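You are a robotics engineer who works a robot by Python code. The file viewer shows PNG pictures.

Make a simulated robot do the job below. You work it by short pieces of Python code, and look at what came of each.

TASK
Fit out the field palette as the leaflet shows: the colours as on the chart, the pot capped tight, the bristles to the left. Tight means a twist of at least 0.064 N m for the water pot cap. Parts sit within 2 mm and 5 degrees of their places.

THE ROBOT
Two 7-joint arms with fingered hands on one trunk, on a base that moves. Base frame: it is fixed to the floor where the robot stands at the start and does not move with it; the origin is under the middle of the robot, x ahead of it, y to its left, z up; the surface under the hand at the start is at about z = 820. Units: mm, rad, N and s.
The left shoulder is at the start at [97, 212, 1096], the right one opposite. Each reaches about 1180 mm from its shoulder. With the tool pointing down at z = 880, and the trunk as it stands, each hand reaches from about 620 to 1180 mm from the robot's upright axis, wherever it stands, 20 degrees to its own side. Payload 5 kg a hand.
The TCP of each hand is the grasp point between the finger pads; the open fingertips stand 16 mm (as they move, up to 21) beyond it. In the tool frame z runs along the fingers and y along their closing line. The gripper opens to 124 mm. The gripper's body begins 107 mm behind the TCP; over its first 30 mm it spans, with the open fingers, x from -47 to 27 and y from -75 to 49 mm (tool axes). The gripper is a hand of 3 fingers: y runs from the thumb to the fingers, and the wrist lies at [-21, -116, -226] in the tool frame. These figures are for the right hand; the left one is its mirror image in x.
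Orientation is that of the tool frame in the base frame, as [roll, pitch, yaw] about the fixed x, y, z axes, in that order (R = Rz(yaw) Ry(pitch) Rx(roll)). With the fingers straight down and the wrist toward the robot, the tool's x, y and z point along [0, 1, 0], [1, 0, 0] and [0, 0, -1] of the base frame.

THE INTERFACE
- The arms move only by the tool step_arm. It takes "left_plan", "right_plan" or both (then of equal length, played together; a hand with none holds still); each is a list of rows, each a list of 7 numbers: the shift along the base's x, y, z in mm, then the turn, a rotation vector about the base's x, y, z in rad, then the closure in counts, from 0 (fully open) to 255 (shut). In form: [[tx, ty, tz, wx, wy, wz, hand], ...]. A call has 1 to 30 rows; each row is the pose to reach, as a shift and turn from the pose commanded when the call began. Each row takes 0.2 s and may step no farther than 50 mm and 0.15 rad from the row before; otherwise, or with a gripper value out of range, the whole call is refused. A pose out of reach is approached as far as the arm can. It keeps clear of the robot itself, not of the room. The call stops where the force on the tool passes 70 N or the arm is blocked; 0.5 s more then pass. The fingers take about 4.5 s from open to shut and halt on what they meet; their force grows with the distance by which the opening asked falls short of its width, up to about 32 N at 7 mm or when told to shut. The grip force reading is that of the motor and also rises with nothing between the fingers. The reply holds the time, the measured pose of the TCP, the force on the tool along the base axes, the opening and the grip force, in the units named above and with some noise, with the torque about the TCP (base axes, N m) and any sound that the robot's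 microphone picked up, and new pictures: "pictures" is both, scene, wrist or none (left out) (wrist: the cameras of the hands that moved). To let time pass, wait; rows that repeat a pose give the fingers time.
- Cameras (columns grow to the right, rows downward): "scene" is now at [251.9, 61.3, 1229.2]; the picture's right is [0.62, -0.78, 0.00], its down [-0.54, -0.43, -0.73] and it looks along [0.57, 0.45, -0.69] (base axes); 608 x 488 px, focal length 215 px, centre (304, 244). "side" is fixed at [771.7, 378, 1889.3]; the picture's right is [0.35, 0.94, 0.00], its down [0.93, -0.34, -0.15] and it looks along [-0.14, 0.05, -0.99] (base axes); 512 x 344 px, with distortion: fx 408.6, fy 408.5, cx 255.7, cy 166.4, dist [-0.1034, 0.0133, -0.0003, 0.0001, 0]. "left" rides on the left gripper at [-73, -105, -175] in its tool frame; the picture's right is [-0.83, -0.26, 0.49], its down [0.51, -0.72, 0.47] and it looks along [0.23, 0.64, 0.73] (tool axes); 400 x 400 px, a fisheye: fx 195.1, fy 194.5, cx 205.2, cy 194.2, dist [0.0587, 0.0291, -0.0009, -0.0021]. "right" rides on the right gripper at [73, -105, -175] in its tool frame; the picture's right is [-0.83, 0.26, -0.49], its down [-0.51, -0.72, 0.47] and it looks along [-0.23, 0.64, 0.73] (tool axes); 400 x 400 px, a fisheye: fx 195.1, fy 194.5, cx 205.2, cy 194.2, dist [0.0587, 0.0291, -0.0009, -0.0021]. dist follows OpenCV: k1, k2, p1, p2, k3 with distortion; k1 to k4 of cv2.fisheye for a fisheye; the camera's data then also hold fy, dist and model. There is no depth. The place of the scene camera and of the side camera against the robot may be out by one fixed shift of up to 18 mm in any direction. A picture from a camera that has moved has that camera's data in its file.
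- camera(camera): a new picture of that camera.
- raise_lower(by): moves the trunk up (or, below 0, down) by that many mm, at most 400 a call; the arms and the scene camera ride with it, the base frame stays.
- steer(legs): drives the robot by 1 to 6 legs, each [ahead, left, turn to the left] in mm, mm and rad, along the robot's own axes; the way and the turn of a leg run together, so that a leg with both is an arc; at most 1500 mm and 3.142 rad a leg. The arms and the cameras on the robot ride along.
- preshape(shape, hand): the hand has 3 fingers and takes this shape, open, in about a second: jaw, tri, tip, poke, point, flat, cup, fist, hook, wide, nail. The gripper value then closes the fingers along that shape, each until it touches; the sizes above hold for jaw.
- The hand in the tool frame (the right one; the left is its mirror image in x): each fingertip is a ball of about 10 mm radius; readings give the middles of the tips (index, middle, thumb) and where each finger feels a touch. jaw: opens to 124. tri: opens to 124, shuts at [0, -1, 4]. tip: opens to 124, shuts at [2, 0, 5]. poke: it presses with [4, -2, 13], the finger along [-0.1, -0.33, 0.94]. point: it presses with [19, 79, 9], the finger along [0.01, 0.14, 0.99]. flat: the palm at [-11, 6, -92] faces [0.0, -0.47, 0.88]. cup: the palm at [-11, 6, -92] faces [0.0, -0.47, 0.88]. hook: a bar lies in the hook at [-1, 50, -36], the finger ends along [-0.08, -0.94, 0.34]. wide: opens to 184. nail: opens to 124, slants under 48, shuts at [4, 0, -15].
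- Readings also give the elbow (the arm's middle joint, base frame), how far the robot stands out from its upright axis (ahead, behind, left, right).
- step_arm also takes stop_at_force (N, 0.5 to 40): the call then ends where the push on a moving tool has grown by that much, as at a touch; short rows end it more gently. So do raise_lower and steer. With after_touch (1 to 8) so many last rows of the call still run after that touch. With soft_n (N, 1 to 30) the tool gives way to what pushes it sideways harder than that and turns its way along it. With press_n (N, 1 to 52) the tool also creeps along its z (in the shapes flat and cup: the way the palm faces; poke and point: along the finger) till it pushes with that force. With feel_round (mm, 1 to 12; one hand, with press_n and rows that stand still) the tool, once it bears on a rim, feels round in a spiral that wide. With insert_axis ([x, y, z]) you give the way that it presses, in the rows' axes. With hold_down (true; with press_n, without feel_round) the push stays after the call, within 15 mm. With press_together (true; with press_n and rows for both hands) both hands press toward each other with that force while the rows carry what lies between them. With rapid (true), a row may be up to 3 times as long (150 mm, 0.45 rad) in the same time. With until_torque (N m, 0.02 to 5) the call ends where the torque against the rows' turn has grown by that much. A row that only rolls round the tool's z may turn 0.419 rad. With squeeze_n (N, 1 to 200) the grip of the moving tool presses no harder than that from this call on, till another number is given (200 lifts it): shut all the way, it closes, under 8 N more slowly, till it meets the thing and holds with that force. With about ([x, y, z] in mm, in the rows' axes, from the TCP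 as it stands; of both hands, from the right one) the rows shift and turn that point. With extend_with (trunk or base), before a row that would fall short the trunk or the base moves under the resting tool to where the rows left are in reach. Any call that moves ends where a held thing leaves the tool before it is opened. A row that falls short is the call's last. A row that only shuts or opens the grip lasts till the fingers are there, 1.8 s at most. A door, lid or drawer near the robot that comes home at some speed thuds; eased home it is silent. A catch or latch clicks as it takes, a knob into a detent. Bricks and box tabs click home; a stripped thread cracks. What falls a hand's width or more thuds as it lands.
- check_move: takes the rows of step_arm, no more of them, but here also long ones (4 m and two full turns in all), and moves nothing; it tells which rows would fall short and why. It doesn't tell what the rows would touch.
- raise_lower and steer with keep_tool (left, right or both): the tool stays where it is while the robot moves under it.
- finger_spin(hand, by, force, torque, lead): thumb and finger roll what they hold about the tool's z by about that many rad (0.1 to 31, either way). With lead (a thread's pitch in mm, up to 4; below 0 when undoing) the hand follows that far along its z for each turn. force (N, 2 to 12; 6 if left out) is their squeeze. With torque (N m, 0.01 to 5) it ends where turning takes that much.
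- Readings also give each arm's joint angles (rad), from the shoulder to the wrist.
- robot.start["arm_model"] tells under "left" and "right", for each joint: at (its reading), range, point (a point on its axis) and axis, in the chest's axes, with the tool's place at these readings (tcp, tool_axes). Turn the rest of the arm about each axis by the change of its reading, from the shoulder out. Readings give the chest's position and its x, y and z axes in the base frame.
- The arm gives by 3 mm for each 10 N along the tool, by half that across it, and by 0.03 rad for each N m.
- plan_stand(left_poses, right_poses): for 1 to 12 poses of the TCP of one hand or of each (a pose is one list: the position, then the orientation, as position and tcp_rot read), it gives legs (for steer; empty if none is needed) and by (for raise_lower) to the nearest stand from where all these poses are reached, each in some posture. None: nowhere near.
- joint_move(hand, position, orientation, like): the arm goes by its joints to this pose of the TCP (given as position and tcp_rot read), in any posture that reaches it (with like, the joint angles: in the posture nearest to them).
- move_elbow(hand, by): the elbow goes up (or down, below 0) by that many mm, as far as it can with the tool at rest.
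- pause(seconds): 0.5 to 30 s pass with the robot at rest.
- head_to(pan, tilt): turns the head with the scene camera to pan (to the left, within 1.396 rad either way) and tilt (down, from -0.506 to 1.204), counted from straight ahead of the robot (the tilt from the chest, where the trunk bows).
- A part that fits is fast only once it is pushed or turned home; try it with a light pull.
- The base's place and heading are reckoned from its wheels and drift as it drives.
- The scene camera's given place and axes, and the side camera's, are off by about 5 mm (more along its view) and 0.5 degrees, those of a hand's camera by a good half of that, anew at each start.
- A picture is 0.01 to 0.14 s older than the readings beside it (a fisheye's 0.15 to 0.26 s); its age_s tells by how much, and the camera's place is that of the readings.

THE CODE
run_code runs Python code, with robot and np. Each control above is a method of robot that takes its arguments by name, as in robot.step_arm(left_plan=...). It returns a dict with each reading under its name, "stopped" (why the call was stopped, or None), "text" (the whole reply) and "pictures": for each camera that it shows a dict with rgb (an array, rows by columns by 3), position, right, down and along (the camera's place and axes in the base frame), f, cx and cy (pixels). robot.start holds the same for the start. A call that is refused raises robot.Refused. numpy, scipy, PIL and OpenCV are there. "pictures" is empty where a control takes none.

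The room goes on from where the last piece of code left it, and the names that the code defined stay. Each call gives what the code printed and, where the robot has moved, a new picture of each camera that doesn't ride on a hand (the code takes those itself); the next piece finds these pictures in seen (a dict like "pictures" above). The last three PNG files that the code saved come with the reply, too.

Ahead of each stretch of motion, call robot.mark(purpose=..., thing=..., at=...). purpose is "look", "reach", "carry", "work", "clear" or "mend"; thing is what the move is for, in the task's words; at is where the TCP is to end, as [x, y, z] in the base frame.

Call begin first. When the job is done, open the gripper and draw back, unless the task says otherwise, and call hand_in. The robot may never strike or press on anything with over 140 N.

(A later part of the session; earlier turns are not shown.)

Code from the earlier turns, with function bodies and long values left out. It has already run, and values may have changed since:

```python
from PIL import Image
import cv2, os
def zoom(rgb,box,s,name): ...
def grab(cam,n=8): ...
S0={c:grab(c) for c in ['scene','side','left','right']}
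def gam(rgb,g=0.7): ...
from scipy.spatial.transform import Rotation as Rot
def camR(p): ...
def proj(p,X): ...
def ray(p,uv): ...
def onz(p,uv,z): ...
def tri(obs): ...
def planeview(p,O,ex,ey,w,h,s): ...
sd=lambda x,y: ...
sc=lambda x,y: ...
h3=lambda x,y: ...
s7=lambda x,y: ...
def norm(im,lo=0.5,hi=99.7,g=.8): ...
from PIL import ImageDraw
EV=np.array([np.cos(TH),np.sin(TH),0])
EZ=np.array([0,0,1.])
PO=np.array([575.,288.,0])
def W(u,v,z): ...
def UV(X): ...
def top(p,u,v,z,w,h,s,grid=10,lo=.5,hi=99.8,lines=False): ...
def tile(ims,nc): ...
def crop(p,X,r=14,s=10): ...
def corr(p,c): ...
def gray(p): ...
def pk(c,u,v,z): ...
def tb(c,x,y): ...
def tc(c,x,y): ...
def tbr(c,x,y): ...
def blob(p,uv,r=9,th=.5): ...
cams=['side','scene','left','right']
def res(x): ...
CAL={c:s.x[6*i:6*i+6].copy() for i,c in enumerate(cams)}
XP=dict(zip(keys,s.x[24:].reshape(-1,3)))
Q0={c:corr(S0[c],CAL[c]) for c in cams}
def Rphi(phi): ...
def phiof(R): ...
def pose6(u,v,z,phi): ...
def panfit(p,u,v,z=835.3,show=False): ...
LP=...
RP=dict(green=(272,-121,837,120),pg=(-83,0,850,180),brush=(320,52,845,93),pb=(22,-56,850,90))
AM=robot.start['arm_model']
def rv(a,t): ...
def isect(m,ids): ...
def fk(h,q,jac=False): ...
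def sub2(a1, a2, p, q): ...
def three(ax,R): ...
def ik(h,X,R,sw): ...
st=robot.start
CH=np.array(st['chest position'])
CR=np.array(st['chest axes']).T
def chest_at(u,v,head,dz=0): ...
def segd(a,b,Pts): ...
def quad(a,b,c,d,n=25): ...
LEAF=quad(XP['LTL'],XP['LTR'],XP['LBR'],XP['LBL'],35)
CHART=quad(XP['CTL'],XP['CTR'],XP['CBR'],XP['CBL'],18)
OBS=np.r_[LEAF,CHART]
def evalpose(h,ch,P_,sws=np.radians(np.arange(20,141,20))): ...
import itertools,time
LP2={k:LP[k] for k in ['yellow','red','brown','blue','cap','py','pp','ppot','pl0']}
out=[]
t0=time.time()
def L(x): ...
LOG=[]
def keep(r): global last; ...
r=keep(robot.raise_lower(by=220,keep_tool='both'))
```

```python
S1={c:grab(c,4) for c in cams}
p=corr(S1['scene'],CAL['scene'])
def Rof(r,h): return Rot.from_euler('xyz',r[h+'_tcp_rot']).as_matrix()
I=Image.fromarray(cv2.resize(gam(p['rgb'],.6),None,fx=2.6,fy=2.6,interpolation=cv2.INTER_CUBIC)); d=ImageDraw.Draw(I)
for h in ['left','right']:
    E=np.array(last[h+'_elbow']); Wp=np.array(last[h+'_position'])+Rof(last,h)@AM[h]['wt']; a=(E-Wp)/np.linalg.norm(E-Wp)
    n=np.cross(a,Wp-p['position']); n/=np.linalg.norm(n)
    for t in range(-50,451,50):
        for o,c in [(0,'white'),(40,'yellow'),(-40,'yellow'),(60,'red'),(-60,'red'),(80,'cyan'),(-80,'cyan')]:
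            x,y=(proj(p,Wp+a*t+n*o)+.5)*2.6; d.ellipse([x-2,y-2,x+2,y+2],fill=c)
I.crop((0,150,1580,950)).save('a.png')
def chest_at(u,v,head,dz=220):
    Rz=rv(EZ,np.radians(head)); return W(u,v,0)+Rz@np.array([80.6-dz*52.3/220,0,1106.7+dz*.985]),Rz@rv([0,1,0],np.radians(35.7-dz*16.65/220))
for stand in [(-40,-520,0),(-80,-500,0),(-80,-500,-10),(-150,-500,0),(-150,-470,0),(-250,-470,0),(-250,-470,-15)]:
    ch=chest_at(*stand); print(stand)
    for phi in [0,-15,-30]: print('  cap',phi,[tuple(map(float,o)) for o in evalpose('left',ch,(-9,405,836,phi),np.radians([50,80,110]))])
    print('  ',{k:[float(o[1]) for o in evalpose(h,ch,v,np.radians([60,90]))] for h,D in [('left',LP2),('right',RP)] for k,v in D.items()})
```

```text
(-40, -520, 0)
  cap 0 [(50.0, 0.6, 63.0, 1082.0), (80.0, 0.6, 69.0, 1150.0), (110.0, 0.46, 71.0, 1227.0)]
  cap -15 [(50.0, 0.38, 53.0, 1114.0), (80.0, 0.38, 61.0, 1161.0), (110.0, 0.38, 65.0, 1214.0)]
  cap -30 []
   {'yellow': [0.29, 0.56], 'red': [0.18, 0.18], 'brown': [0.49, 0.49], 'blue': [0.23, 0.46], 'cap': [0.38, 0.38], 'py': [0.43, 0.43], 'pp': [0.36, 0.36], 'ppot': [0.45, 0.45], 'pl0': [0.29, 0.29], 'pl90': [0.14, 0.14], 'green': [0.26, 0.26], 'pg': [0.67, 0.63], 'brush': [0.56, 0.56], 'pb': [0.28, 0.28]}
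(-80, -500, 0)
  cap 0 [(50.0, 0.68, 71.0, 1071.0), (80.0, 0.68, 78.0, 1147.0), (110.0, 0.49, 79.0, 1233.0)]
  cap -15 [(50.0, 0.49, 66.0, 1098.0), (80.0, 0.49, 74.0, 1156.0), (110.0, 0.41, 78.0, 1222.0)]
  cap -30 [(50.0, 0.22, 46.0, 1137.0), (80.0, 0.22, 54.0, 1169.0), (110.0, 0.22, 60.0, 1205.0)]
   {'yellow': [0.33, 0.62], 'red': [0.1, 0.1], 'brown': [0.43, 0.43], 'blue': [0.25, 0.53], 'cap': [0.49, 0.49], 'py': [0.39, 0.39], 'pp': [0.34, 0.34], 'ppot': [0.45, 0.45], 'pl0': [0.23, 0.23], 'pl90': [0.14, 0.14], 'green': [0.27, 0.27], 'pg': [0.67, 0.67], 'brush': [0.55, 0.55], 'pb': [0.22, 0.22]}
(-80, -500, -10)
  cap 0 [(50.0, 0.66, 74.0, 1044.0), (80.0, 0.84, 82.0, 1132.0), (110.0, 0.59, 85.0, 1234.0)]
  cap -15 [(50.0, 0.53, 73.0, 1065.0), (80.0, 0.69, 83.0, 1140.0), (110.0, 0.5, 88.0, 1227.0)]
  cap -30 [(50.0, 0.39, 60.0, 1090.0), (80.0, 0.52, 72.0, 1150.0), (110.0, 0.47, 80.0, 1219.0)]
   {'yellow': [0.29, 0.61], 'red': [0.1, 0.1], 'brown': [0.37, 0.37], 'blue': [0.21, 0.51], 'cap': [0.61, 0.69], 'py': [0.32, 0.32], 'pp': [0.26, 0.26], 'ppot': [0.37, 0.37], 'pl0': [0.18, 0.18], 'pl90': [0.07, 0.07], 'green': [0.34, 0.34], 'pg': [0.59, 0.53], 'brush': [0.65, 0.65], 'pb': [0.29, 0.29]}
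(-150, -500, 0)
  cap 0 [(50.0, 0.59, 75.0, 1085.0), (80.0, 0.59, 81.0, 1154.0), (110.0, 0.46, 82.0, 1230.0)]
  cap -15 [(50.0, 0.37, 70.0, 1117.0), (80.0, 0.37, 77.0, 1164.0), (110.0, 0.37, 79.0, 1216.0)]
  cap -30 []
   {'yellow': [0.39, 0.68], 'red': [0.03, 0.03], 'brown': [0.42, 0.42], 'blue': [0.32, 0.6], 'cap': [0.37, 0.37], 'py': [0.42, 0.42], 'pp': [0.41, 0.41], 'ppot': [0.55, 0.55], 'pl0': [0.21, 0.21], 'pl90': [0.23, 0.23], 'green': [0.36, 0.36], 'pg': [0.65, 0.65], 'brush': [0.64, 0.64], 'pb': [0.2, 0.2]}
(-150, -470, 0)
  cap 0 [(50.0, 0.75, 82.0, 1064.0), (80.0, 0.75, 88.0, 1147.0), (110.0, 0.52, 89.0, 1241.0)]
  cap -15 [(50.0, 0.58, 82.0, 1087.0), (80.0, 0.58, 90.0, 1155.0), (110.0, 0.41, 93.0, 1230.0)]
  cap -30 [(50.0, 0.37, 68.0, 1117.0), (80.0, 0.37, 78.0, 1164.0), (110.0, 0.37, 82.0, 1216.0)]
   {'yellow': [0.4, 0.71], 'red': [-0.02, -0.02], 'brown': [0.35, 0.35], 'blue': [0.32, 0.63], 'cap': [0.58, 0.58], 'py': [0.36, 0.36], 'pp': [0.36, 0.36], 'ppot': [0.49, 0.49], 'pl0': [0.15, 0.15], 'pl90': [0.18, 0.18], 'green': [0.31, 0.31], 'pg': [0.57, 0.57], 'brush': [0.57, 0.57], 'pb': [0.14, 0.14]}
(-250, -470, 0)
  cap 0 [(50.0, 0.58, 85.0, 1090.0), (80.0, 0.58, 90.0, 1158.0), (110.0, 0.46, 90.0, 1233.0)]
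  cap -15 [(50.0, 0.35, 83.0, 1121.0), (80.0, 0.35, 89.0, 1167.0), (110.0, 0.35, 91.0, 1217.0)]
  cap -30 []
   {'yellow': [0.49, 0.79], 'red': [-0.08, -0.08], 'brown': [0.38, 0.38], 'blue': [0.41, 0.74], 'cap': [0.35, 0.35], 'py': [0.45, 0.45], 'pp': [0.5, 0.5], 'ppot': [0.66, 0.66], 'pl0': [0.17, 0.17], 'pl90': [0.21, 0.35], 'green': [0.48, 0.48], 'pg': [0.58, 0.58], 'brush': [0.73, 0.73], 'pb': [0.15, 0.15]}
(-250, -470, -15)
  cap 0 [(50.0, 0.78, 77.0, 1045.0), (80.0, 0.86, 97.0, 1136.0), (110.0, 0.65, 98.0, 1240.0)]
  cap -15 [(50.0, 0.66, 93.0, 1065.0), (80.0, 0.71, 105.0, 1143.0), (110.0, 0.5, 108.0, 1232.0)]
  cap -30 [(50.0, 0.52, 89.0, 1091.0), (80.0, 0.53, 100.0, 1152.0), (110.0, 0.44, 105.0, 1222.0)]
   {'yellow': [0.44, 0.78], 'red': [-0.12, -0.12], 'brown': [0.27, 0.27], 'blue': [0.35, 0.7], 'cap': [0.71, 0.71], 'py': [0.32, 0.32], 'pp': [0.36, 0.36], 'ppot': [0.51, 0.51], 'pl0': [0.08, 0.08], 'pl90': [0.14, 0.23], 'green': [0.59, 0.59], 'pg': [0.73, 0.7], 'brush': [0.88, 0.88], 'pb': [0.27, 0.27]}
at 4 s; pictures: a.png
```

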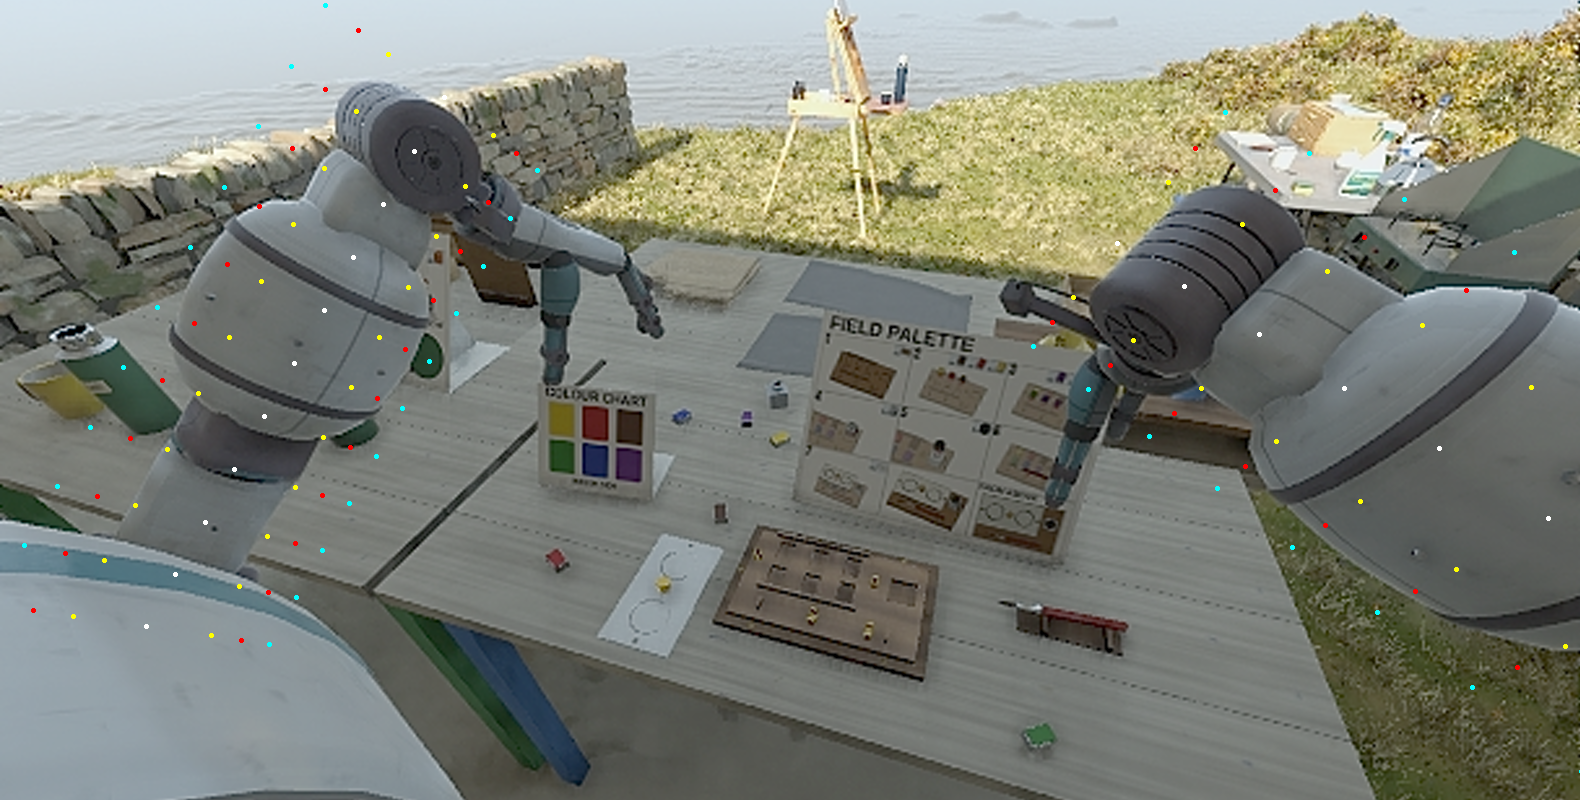

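```python
PT=np.array([0,50,100,125,150,175,200,225,250,300,350,400,443]); PR=np.array([55,45,62,72,77,77,72,62,55,45,45,48,52])
def armclear(E,Wp,Pts=None):
    Pts=OBS if Pts is None else Pts
    a=(E-Wp)/np.linalg.norm(E-Wp); Cn=Wp+PT[:,None]*a
    return (np.linalg.norm(Cn[:,None]-Pts[None],axis=2).min(1)-PR).min()
def evalpose(h,ch,P_,sws):
    c,Rc=ch; o=[]
    for sw in sws:
        s=ik(h,Rc.T@(W(*P_[:3])-c),Rc.T@Rphi(P_[3]),np.radians(sw))
        if s is None: o.append((sw,-1,0)); continue
        E=c+Rc@s[1]; Wp=c+Rc@s[2]; o.append((sw,round(float(s[3]),2),round(armclear(E,Wp))))
    return o
def swivel(r,h):
    c=np.array(r['chest position']); Rc=np.array(r['chest axes']).T; X=np.array(r[h+'_position']); b=[]
    for sw in range(0,180,2):
        s=ik(h,Rc.T@(X-c),Rc.T@Rof(r,h),np.radians(sw))
        if s: b.append((np.linalg.norm(c+Rc@s[1]-r[h+'_elbow']),sw))
    return min(b)
print(swivel(last,'left'),swivel(last,'right'))
for stand in [(-10,-520,0),(-40,-520,0),(0,-490,0),(-60,-540,0),(-100,-560,0)]:
    ch=chest_at(*stand); print(stand)
    for k in ['yellow','red','brown','blue','purple','pot','py','pp']: print('   ',k,evalpose('left',ch,LP[k],[60,80,100]))
    print('   ',{k:evalpose('right',ch,v,[80]) for k,v in RP.items()})
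out=[]
for stand in itertools.product([-400,-320,-240,-160],[-480,-450],[-45,-30,-15]):
    ch=chest_at(*stand)
    print(stand,evalpose('left',ch,LP['cap'],[90]),{k:evalpose('left',ch,v,[90])[0][1] for k,v in LP2.items() if k in ['ppot','pl0','pl90']},{k:evalpose('right',ch,RP[k],[80])[0][1] for k in ['brush','pb']})
```

```text
(np.float64(6.265509301960952), 54) (np.float64(2.1712687577508745), 68)
(-10, -520, 0)
    yellow [(60, 0.26, 27), (80, 0.44, 51), (100, 0.61, 78)]
    red [(60, 0.23, 270), (80, 0.23, 270), (100, 0.23, 270)]
    brown [(60, 0.51, 84), (80, 0.51, 84), (100, 0.51, 84)]
    blue [(60, 0.21, 30), (80, 0.36, 48), (100, 0.5, 69)]
    purple [(60, 0.67, 8), (80, 0.87, 33), (100, 0.83, 59)]
    pot [(60, 0.86, 26), (80, 0.86, 52), (100, 0.86, 81)]
    py [(60, 0.43, 149), (80, 0.43, 147), (100, 0.43, 152)]
    pp [(60, 0.34, 188), (80, 0.34, 180), (100, 0.34, 186)]
    {'green': [(80, 0.23, 379)], 'pg': [(80, 0.6, 191)], 'brush': [(80, 0.54, 255)], 'pb': [(80, 0.31, 352)]}
(-40, -520, 0)
    yellow [(60, 0.29, 26), (80, 0.47, 52), (100, 0.64, 79)]
    red [(60, 0.18, 270), (80, 0.18, 270), (100, 0.18, 270)]
    brown [(60, 0.49, 84), (80, 0.49, 84), (100, 0.49, 84)]
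    blue [(60, 0.23, 27), (80, 0.39, 47), (100, 0.53, 70)]
    purple [(60, 0.69, 7), (80, 0.9, 33), (100, 0.84, 61)]
    pot [(60, 0.88, 27), (80, 0.88, 53), (100, 0.88, 82)]
    py [(60, 0.43, 143), (80, 0.43, 141), (100, 0.43, 146)]
    pp [(60, 0.36, 178), (80, 0.36, 171), (100, 0.36, 180)]
    {'green': [(80, 0.26, 379)], 'pg': [(80, 0.66, 191)], 'brush': [(80, 0.56, 255)], 'pb': [(80, 0.28, 358)]}
(0, -490, 0)
    yellow [(60, 0.25, 20), (80, 0.46, 48), (100, 0.64, 79)]
    red [(60, 0.21, 270), (80, 0.21, 270), (100, 0.21, 270)]
    brown [(60, 0.45, 84), (80, 0.45, 84), (100, 0.45, 84)]
    blue [(60, 0.19, 22), (80, 0.36, 44), (100, 0.52, 69)]
    purple [(60, 0.65, 3), (80, 0.87, 31), (100, 0.87, 60)]
    pot [(60, 0.85, 21), (80, 0.98, 50), (100, 0.98, 81)]
    py [(60, 0.36, 149), (80, 0.36, 146), (100, 0.36, 149)]
    pp [(60, 0.27, 185), (80, 0.27, 176), (100, 0.27, 180)]
    {'green': [(80, 0.17, 379)], 'pg': [(80, 0.61, 191)], 'brush': [(80, 0.46, 255)], 'pb': [(80, 0.26, 341)]}
(-60, -540, 0)
    yellow [(60, 0.3, 32), (80, 0.47, 54), (100, 0.62, 78)]
    red [(60, 0.18, 270), (80, 0.18, 270), (100, 0.18, 270)]
    brown [(60, 0.53, 84), (80, 0.53, 84), (100, 0.53, 84)]
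    blue [(60, 0.25, 31), (80, 0.39, 49), (100, 0.53, 70)]
    purple [(60, 0.71, 10), (80, 0.91, 35), (100, 0.82, 61)]
    pot [(60, 0.8, 31), (80, 0.8, 55), (100, 0.8, 82)]
    py [(60, 0.48, 142), (80, 0.48, 140), (100, 0.48, 146)]
    pp [(60, 0.41, 177), (80, 0.41, 172), (100, 0.41, 182)]
    {'green': [(80, 0.32, 379)], 'pg': [(80, 0.68, 191)], 'brush': [(80, 0.63, 255)], 'pb': [(80, 0.31, 358)]}
(-100, -560, 0)
    yellow [(60, 0.33, 38), (80, 0.48, 57), (100, 0.61, 78)]
    red [(60, 0.17, 270), (80, 0.17, 270), (100, 0.17, 270)]
    brown [(60, 0.57, 84), (80, 0.57, 84), (100, 0.57, 84)]
    blue [(60, 0.28, 35), (80, 0.42, 51), (100, 0.52, 70)]
    purple [(60, 0.75, 14), (80, 0.86, 37), (100, 0.8, 62)]
    pot [(60, 0.71, 35), (80, 0.71, 58), (100, 0.71, 82)]
    py [(60, 0.54, 137), (80, 0.54, 136), (100, 0.54, 144)]
    pp [(60, 0.49, 172), (80, 0.49, 169), (100, 0.49, 182)]
    {'green': [(80, 0.4, 379)], 'pg': [(80, 0.73, 191)], 'brush': [(80, 0.72, 255)], 'pb': [(80, 0.34, 358)]}
(-400, -480, -45) [(90, 0.8, 52)] {'ppot': 0.54, 'pl0': 0.03, 'pl90': 0.24} {'brush': 0.39, 'pb': 0.7}
(-400, -480, -30) [(90, 0.58, 46)] {'ppot': 0.69, 'pl0': 0.11, 'pl90': 0.31} {'brush': 0.77, 'pb': 0.56}
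(-400, -480, -15) [(90, 0.11, 20)] {'ppot': 0.8, 'pl0': 0.21, 'pl90': 0.4} {'brush': 1.01, 'pb': 0.42}
(-400, -450, -45) [(90, 0.92, 62)] {'ppot': 0.5, 'pl0': -0.01, 'pl90': 0.2} {'brush': 0.48, 'pb': 0.64}
(-400, -450, -30) [(90, 0.73, 57)] {'ppot': 0.64, 'pl0': 0.06, 'pl90': 0.28} {'brush': 0.87, 'pb': 0.5}
(-400, -450, -15) [(90, 0.42, 41)] {'ppot': 0.78, 'pl0': 0.16, 'pl90': 0.37} {'brush': 1.09, 'pb': 0.36}
(-320, -480, -45) [(90, 0.93, 49)] {'ppot': 0.39, 'pl0': 0.0, 'pl90': 0.13} {'brush': 0.49, 'pb': 0.6}
(-320, -480, -30) [(90, 0.77, 47)] {'ppot': 0.52, 'pl0': 0.05, 'pl90': 0.24} {'brush': 0.85, 'pb': 0.47}
(-320, -480, -15) [(90, 0.49, 34)] {'ppot': 0.67, 'pl0': 0.13, 'pl90': 0.37} {'brush': 1.05, 'pb': 0.34}
(-320, -450, -45) [(90, 1.01, 58)] {'ppot': 0.35, 'pl0': -0.05, 'pl90': 0.1} {'brush': 0.56, 'pb': 0.53}
(-320, -450, -30) [(90, 0.9, 56)] {'ppot': 0.47, 'pl0': 0.0, 'pl90': 0.21} {'brush': 0.91, 'pb': 0.4}
(-320, -450, -15) [(90, 0.66, 47)] {'ppot': 0.62, 'pl0': 0.08, 'pl90': 0.33} {'brush': 0.98, 'pb': 0.28}
(-240, -480, -45) [(90, 0.93, 43)] {'ppot': 0.27, 'pl0': 0.01, 'pl90': 0.0} {'brush': 0.52, 'pb': 0.52}
(-240, -480, -30) [(90, 0.89, 43)] {'ppot': 0.38, 'pl0': 0.03, 'pl90': 0.1} {'brush': 0.86, 'pb': 0.41}
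(-240, -480, -15) [(90, 0.68, 35)] {'ppot': 0.51, 'pl0': 0.09, 'pl90': 0.22} {'brush': 0.88, 'pb': 0.29}
(-240, -450, -45) [(90, 0.96, 50)] {'ppot': 0.22, 'pl0': -0.04, 'pl90': -0.03} {'brush': 0.59, 'pb': 0.46}
(-240, -450, -30) [(90, 1.0, 51)] {'ppot': 0.33, 'pl0': -0.02, 'pl90': 0.07} {'brush': 0.92, 'pb': 0.34}
(-240, -450, -15) [(90, 0.82, 46)] {'ppot': 0.46, 'pl0': 0.04, 'pl90': 0.19} {'brush': 0.81, 'pb': 0.22}
(-160, -480, -45) [(90, 0.88, 33)] {'ppot': 0.17, 'pl0': 0.06, 'pl90': -0.09} {'brush': 0.52, 'pb': 0.4}
(-160, -480, -30) [(90, 0.92, 35)] {'ppot': 0.27, 'pl0': 0.05, 'pl90': -0.01} {'brush': 0.83, 'pb': 0.38}
(-160, -480, -15) [(90, 0.79, 31)] {'ppot': 0.39, 'pl0': 0.09, 'pl90': 0.1} {'brush': 0.75, 'pb': 0.27}
(-160, -450, -45) [(90, 0.9, 40)] {'ppot': 0.12, 'pl0': 0.02, 'pl90': -0.13} {'brush': 0.58, 'pb': 0.41}
(-160, -450, -30) [(90, 0.95, 43)] {'ppot': 0.21, 'pl0': 0.0, 'pl90': -0.05} {'brush': 0.84, 'pb': 0.31}
(-160, -450, -15) [(90, 0.92, 40)] {'ppot': 0.33, 'pl0': 0.04, 'pl90': 0.06} {'brush': 0.68, 'pb': 0.2}
at 4 s; pictures: none, as the robot has not moved
```

```python
r=keep(robot.steer(legs=[[42,150,0]],keep_tool='right')); print(r['text'])
S2={c:grab(c,6) for c in cams}; R2=last
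zoom(gam(S2['left']['rgb']),(0,0,400,400),3,'a.png')
for h in ['left','right']:
    for S,r in [(S0,robot.start),(S1,LOG[0]),(S2,R2)]:
        R=Rof(r,h); print(h,R.T@(S[h]['position']-r[h+'_position']),Rot.from_matrix(camR(S[h])@R).as_rotvec()*1000)
print(swivel(last,'left'),swivel(last,'right'),S2['side']['position'])
```

```text
clock: 8.0
left_position: [550.6, 735.3, 1132.6]
left_tcp_rot: [-3.141, -0.001, 1.566]
left_wrist_force: [-0.1, 0.2, -0.3]
left_torque: [0.02, -0.03, -0.01]
left_finger_gap: 123.6
left_gripper_force: 0.0
left_shape: jaw
left_fingertips: [[-9.2, 71.2, 4.0], [15.4, 71.2, 5.1], [0.6, -72.4, 1.7]]
left_joint angles: [0.229, 0.991, 0.688, 2.082, 1.14, -1.653, 0.106]
left_elbow: [96.1, 772.8, 1075.6]
right_position: [707.1, 80.6, 1102.2]
right_tcp_rot: [-3.142, 0.0, 1.568]
right_wrist_force: [-0.1, 0.5, 0.5]
right_torque: [0.0, -0.01, 0.02]
right_finger_gap: 123.7
right_gripper_force: 0.1
right_shape: jaw
right_fingertips: [[8.8, 71.1, 3.6], [-16.2, 72.4, 4.3], [0.1, -71.6, 1.6]]
right_joint angles: [1.597, 0.702, -1.203, 2.105, 0.829, -1.648, 1.237]
right_elbow: [459.9, -345.6, 1216.4]
trunk travel left (down, up): [-505.0, 58.0]
robot x, y, heading: [43.1, 149.9, -0.005]
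stands out: [761.0, 260.0, 710.0, 583.0]
chest position: [69.3, 147.6, 1325.4]
chest axes: [[0.9473, -0.0029, -0.3203], [0.0032, 1.0, 0.0005], [0.3203, -0.0015, 0.9473]]
head pan, tilt: [0.675, 0.756]
left [ -73.48 -104.94 -173.87] [ 553.45  850.11 2515.11]
left [ -73.38 -106.41 -173.66] [ 552.64  849.26 2517.45]
left [ -74.43 -104.65 -174.81] [ 554.73  853.74 2517.28]
right [  73.02 -103.76 -174.94] [  554.15  -852.23 -2516.72]
right [  73.02 -103.82 -176.43] [  557.39  -854.35 -2516.01]
right [  73.71 -105.14 -174.44] [  552.55  -851.96 -2518.08]
(np.float64(4.161686119766818), 54) (np.float64(5.926457564426586), 70) [ 771.7  378.  1889.3]
at 8 s; pictures: scene, side, a.png
```

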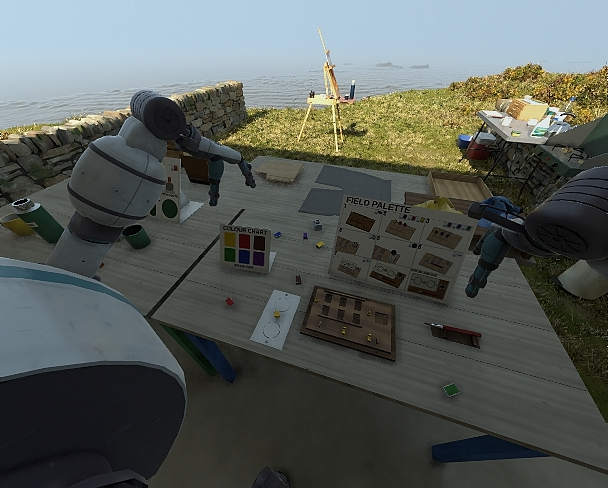

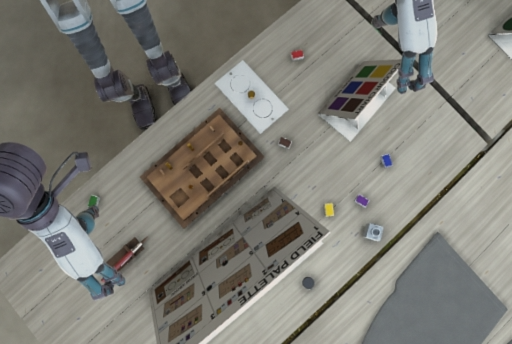

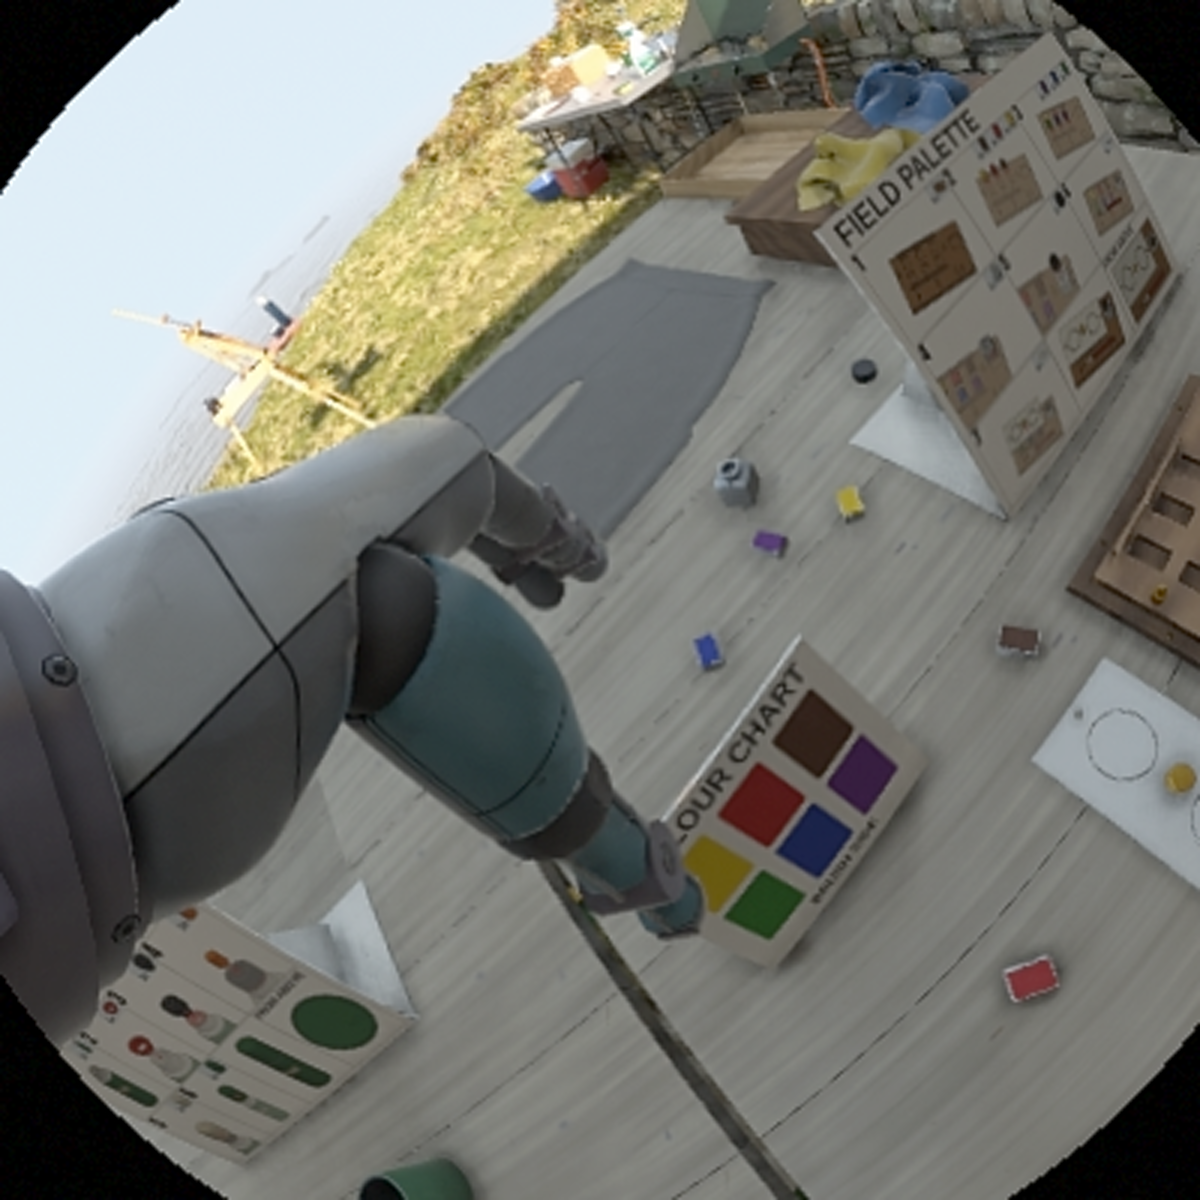

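```python
HE={'left':[],'right':[]}
def addhe(h,p,r):
    R=Rof(r,h); HE[h].append((camR(p)@(np.array(r[h+'_position'])-p['position']),camR(p)@R))
for h in HE:
    for S,r in [(S0,robot.start),(S1,LOG[0]),(S2,R2)]: addhe(h,S[h],r)
def tcp_of(p,h):
    t=np.mean([a for a,b in HE[h]],0); M=Rot.from_matrix([b for a,b in HE[h]]).mean().as_matrix(); Rc=camR(p)
    return p['position']+Rc.T@t,Rc.T@M
def now(h): return tcp_of(robot.camera(camera=h)['pictures'][h],h)
GR={'left':0,'right':0}
def gcount(gap): return float(np.clip(255*(1-gap/124),0,255))
def mkrows(h,wps,grip=None,vmax=42,wmax=.135,nmin=2,blend=40,gfrac=(0,1),start=None):
    X0,R0=start or now(h); Xs=[X0]+[np.asarray(w[0],float) for w in wps]
    ph=[phiof(R0)]
    if ph[0]<-120: ph[0]+=360
    ph+= [w[1] for w in wps]
    Q=np.c_[np.array(Xs),np.radians(ph)*vmax/wmax]
    seg=np.maximum(np.linalg.norm(np.diff(Q[:,:3],axis=0),axis=1),np.abs(np.diff(Q[:,3])))+1e-6; s=np.r_[0,np.cumsum(seg)]
    ss=np.linspace(0,s[-1],600); D=np.stack([np.interp(ss,s,Q[:,i]) for i in range(4)],1)
    k=int(min(blend/2/s[-1]*600,290))
    if k>0 and len(wps)>1:
        E=np.r_[2*D[0]-D[k:0:-1],D,2*D[-1]-D[-2:-k-2:-1]]; D=np.stack([np.convolve(E[:,i],np.ones(2*k+1)/(2*k+1),'valid') for i in range(4)],1)
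    ss=np.r_[0,np.cumsum(np.maximum(np.linalg.norm(np.diff(D[:,:3],axis=0),axis=1),np.abs(np.diff(D[:,3])))+1e-9)]
    n=nmin
    while True:
        i=np.arange(n); v=np.minimum(1,np.minimum(i+.7,n-i-.4)/2.6)
        if v.sum()*vmax>=ss[-1]: break
        n+=1
    f=np.cumsum(v)/v.sum(); tilt=Rot.from_matrix(Rphi(ph[0]).T@R0).as_rotvec(); rows=[]; path=[]
    g0=GR[h]; g1=g0 if grip is None else grip
    for j,a in enumerate(f):
        q=np.array([np.interp(a*ss[-1],ss,D[:,i]) for i in range(4)]); R=Rphi(np.degrees(q[3]*wmax/vmax))@Rot.from_rotvec(tilt*(1-a)).as_matrix()
        g=g0+(g1-g0)*np.clip(((j+1)/n-gfrac[0])/(gfrac[1]-gfrac[0]),0,1)
        rows.append(L(np.r_[q[:3]-X0,Rot.from_matrix(R@R0.T).as_rotvec(),g])); path.append((q[:3],R))
    return rows,path
def brief(r,h):
    X,R=now(h)
    print(f"t={r['clock']} stop={r['stopped']} uv={UV(X)} phi={phiof(R):.2f} tilt={UV(PO+R[:,2])[:2]*1000} F={r[h+'_wrist_force']} T={r[h+'_torque']} gap={r[h+'_finger_gap']} gf={r[h+'_gripper_force']} tips={r[h+'_fingertips']} elbow={UV(r[h+'_elbow'])}")
    std=set(robot.start)
    for k in r:
        if k not in std: print('   ',k,':',r[k])
def step(h,rows,**kw):
    r=keep(robot.step_arm(**{h+'_plan':rows},**kw)); GR[h]=rows[-1][6]
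    addhe(h,robot.camera(camera=h)['pictures'][h],r); brief(r,h); return r
def go(h,wps,grip=None,kw={},**k):
    rows,path=mkrows(h,wps,grip,**k); assert len(rows)<=30,len(rows)
    return step(h,rows,**kw)
def mark(p,t,X): robot.mark(purpose=p,thing=t,at=L(X))
phi=62.7; Xg=W(-401,-61.4,838)-Rphi(phi)[:,0]*4
wps=[(Xg+[0,0,190]+20*EV,phi),(Xg+[0,0,45],phi)]
rows,path=mkrows('left',wps,gcount(44),nmin=15,blend=140); print(len(rows),[UV(p[0]).round() for p in path][::2])
c=robot.check_move(left_plan=rows); print(c['text'])
```

```text
15 [array([-423.,  136., 1130.]), array([-418.,   96., 1107.]), array([-411.,   49., 1080.]), array([-404.,    2., 1053.]), array([-399.,  -35., 1012.]), array([-397.,  -53.,  961.]), array([-397.,  -60.,  906.]), array([-397.,  -63.,  883.])]
every row is in reach
left fingertips at the last pose, as now bent (base frame): [[439.0, 619.0, 878.0], [442.0, 644.0, 877.0], [298.0, 643.0, 881.0]]
at 8 s; pictures: scene, side
```

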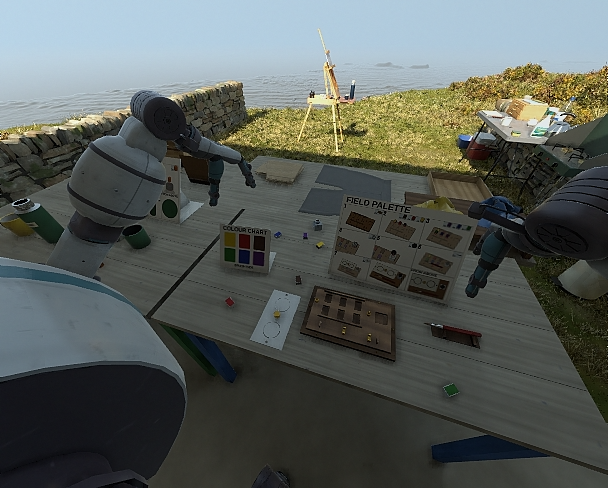

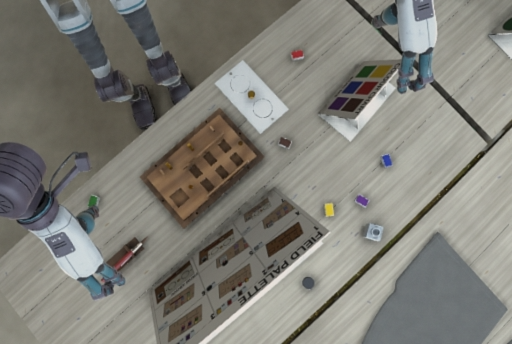

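```python
mark('reach','red colour pan',Xg)
r=step('left',rows)
PIC={'left':[('s0',S0['left']),('s1',S1['left']),('s2',S2['left'])],'right':[('s0',S0['right']),('s1',S1['right']),('s2',S2['right'])]}
def shot(h,name,n=6):
    p=grab(h,n); PIC[h].append((name,p)); return corr(p,CAL[h])
p=shot('left','red_pre')
zoom(gam(p['rgb']),(0,0,400,400),3,'a.png')
print(panfit(p,-401,-61),panfit(corr(S2['left'],CAL['left']),-401,-61),swivel(r,'left'))
top(p,-401,-61,835.3,100,100,8).save('b.png')
```

```text
t=11.4 stop=None uv=[-399.18  -62.8   881.99] phi=62.77 tilt=[ 1.5  -1.98] F=[0.3, 0.4, 0.1] T=[0.02, -0.03, 0.01] gap=41.6 gf=0.0 tips=[[-9.4, 25.8, 4.5], [15.4, 29.0, 3.6], [0.3, -29.3, 3.5]] elbow=[-490.58 -559.75  932.2 ]
    left joints allow a turn about the tool's z of : [3.665, -0.698]
[-398.62  -60.17  150.8    18.87   29.5 ] [-397.04  -61.9   151.47   18.21   29.  ] (np.float64(3.856653604423044), 54)
at 11 s; pictures: scene, side, a.png, b.png
```

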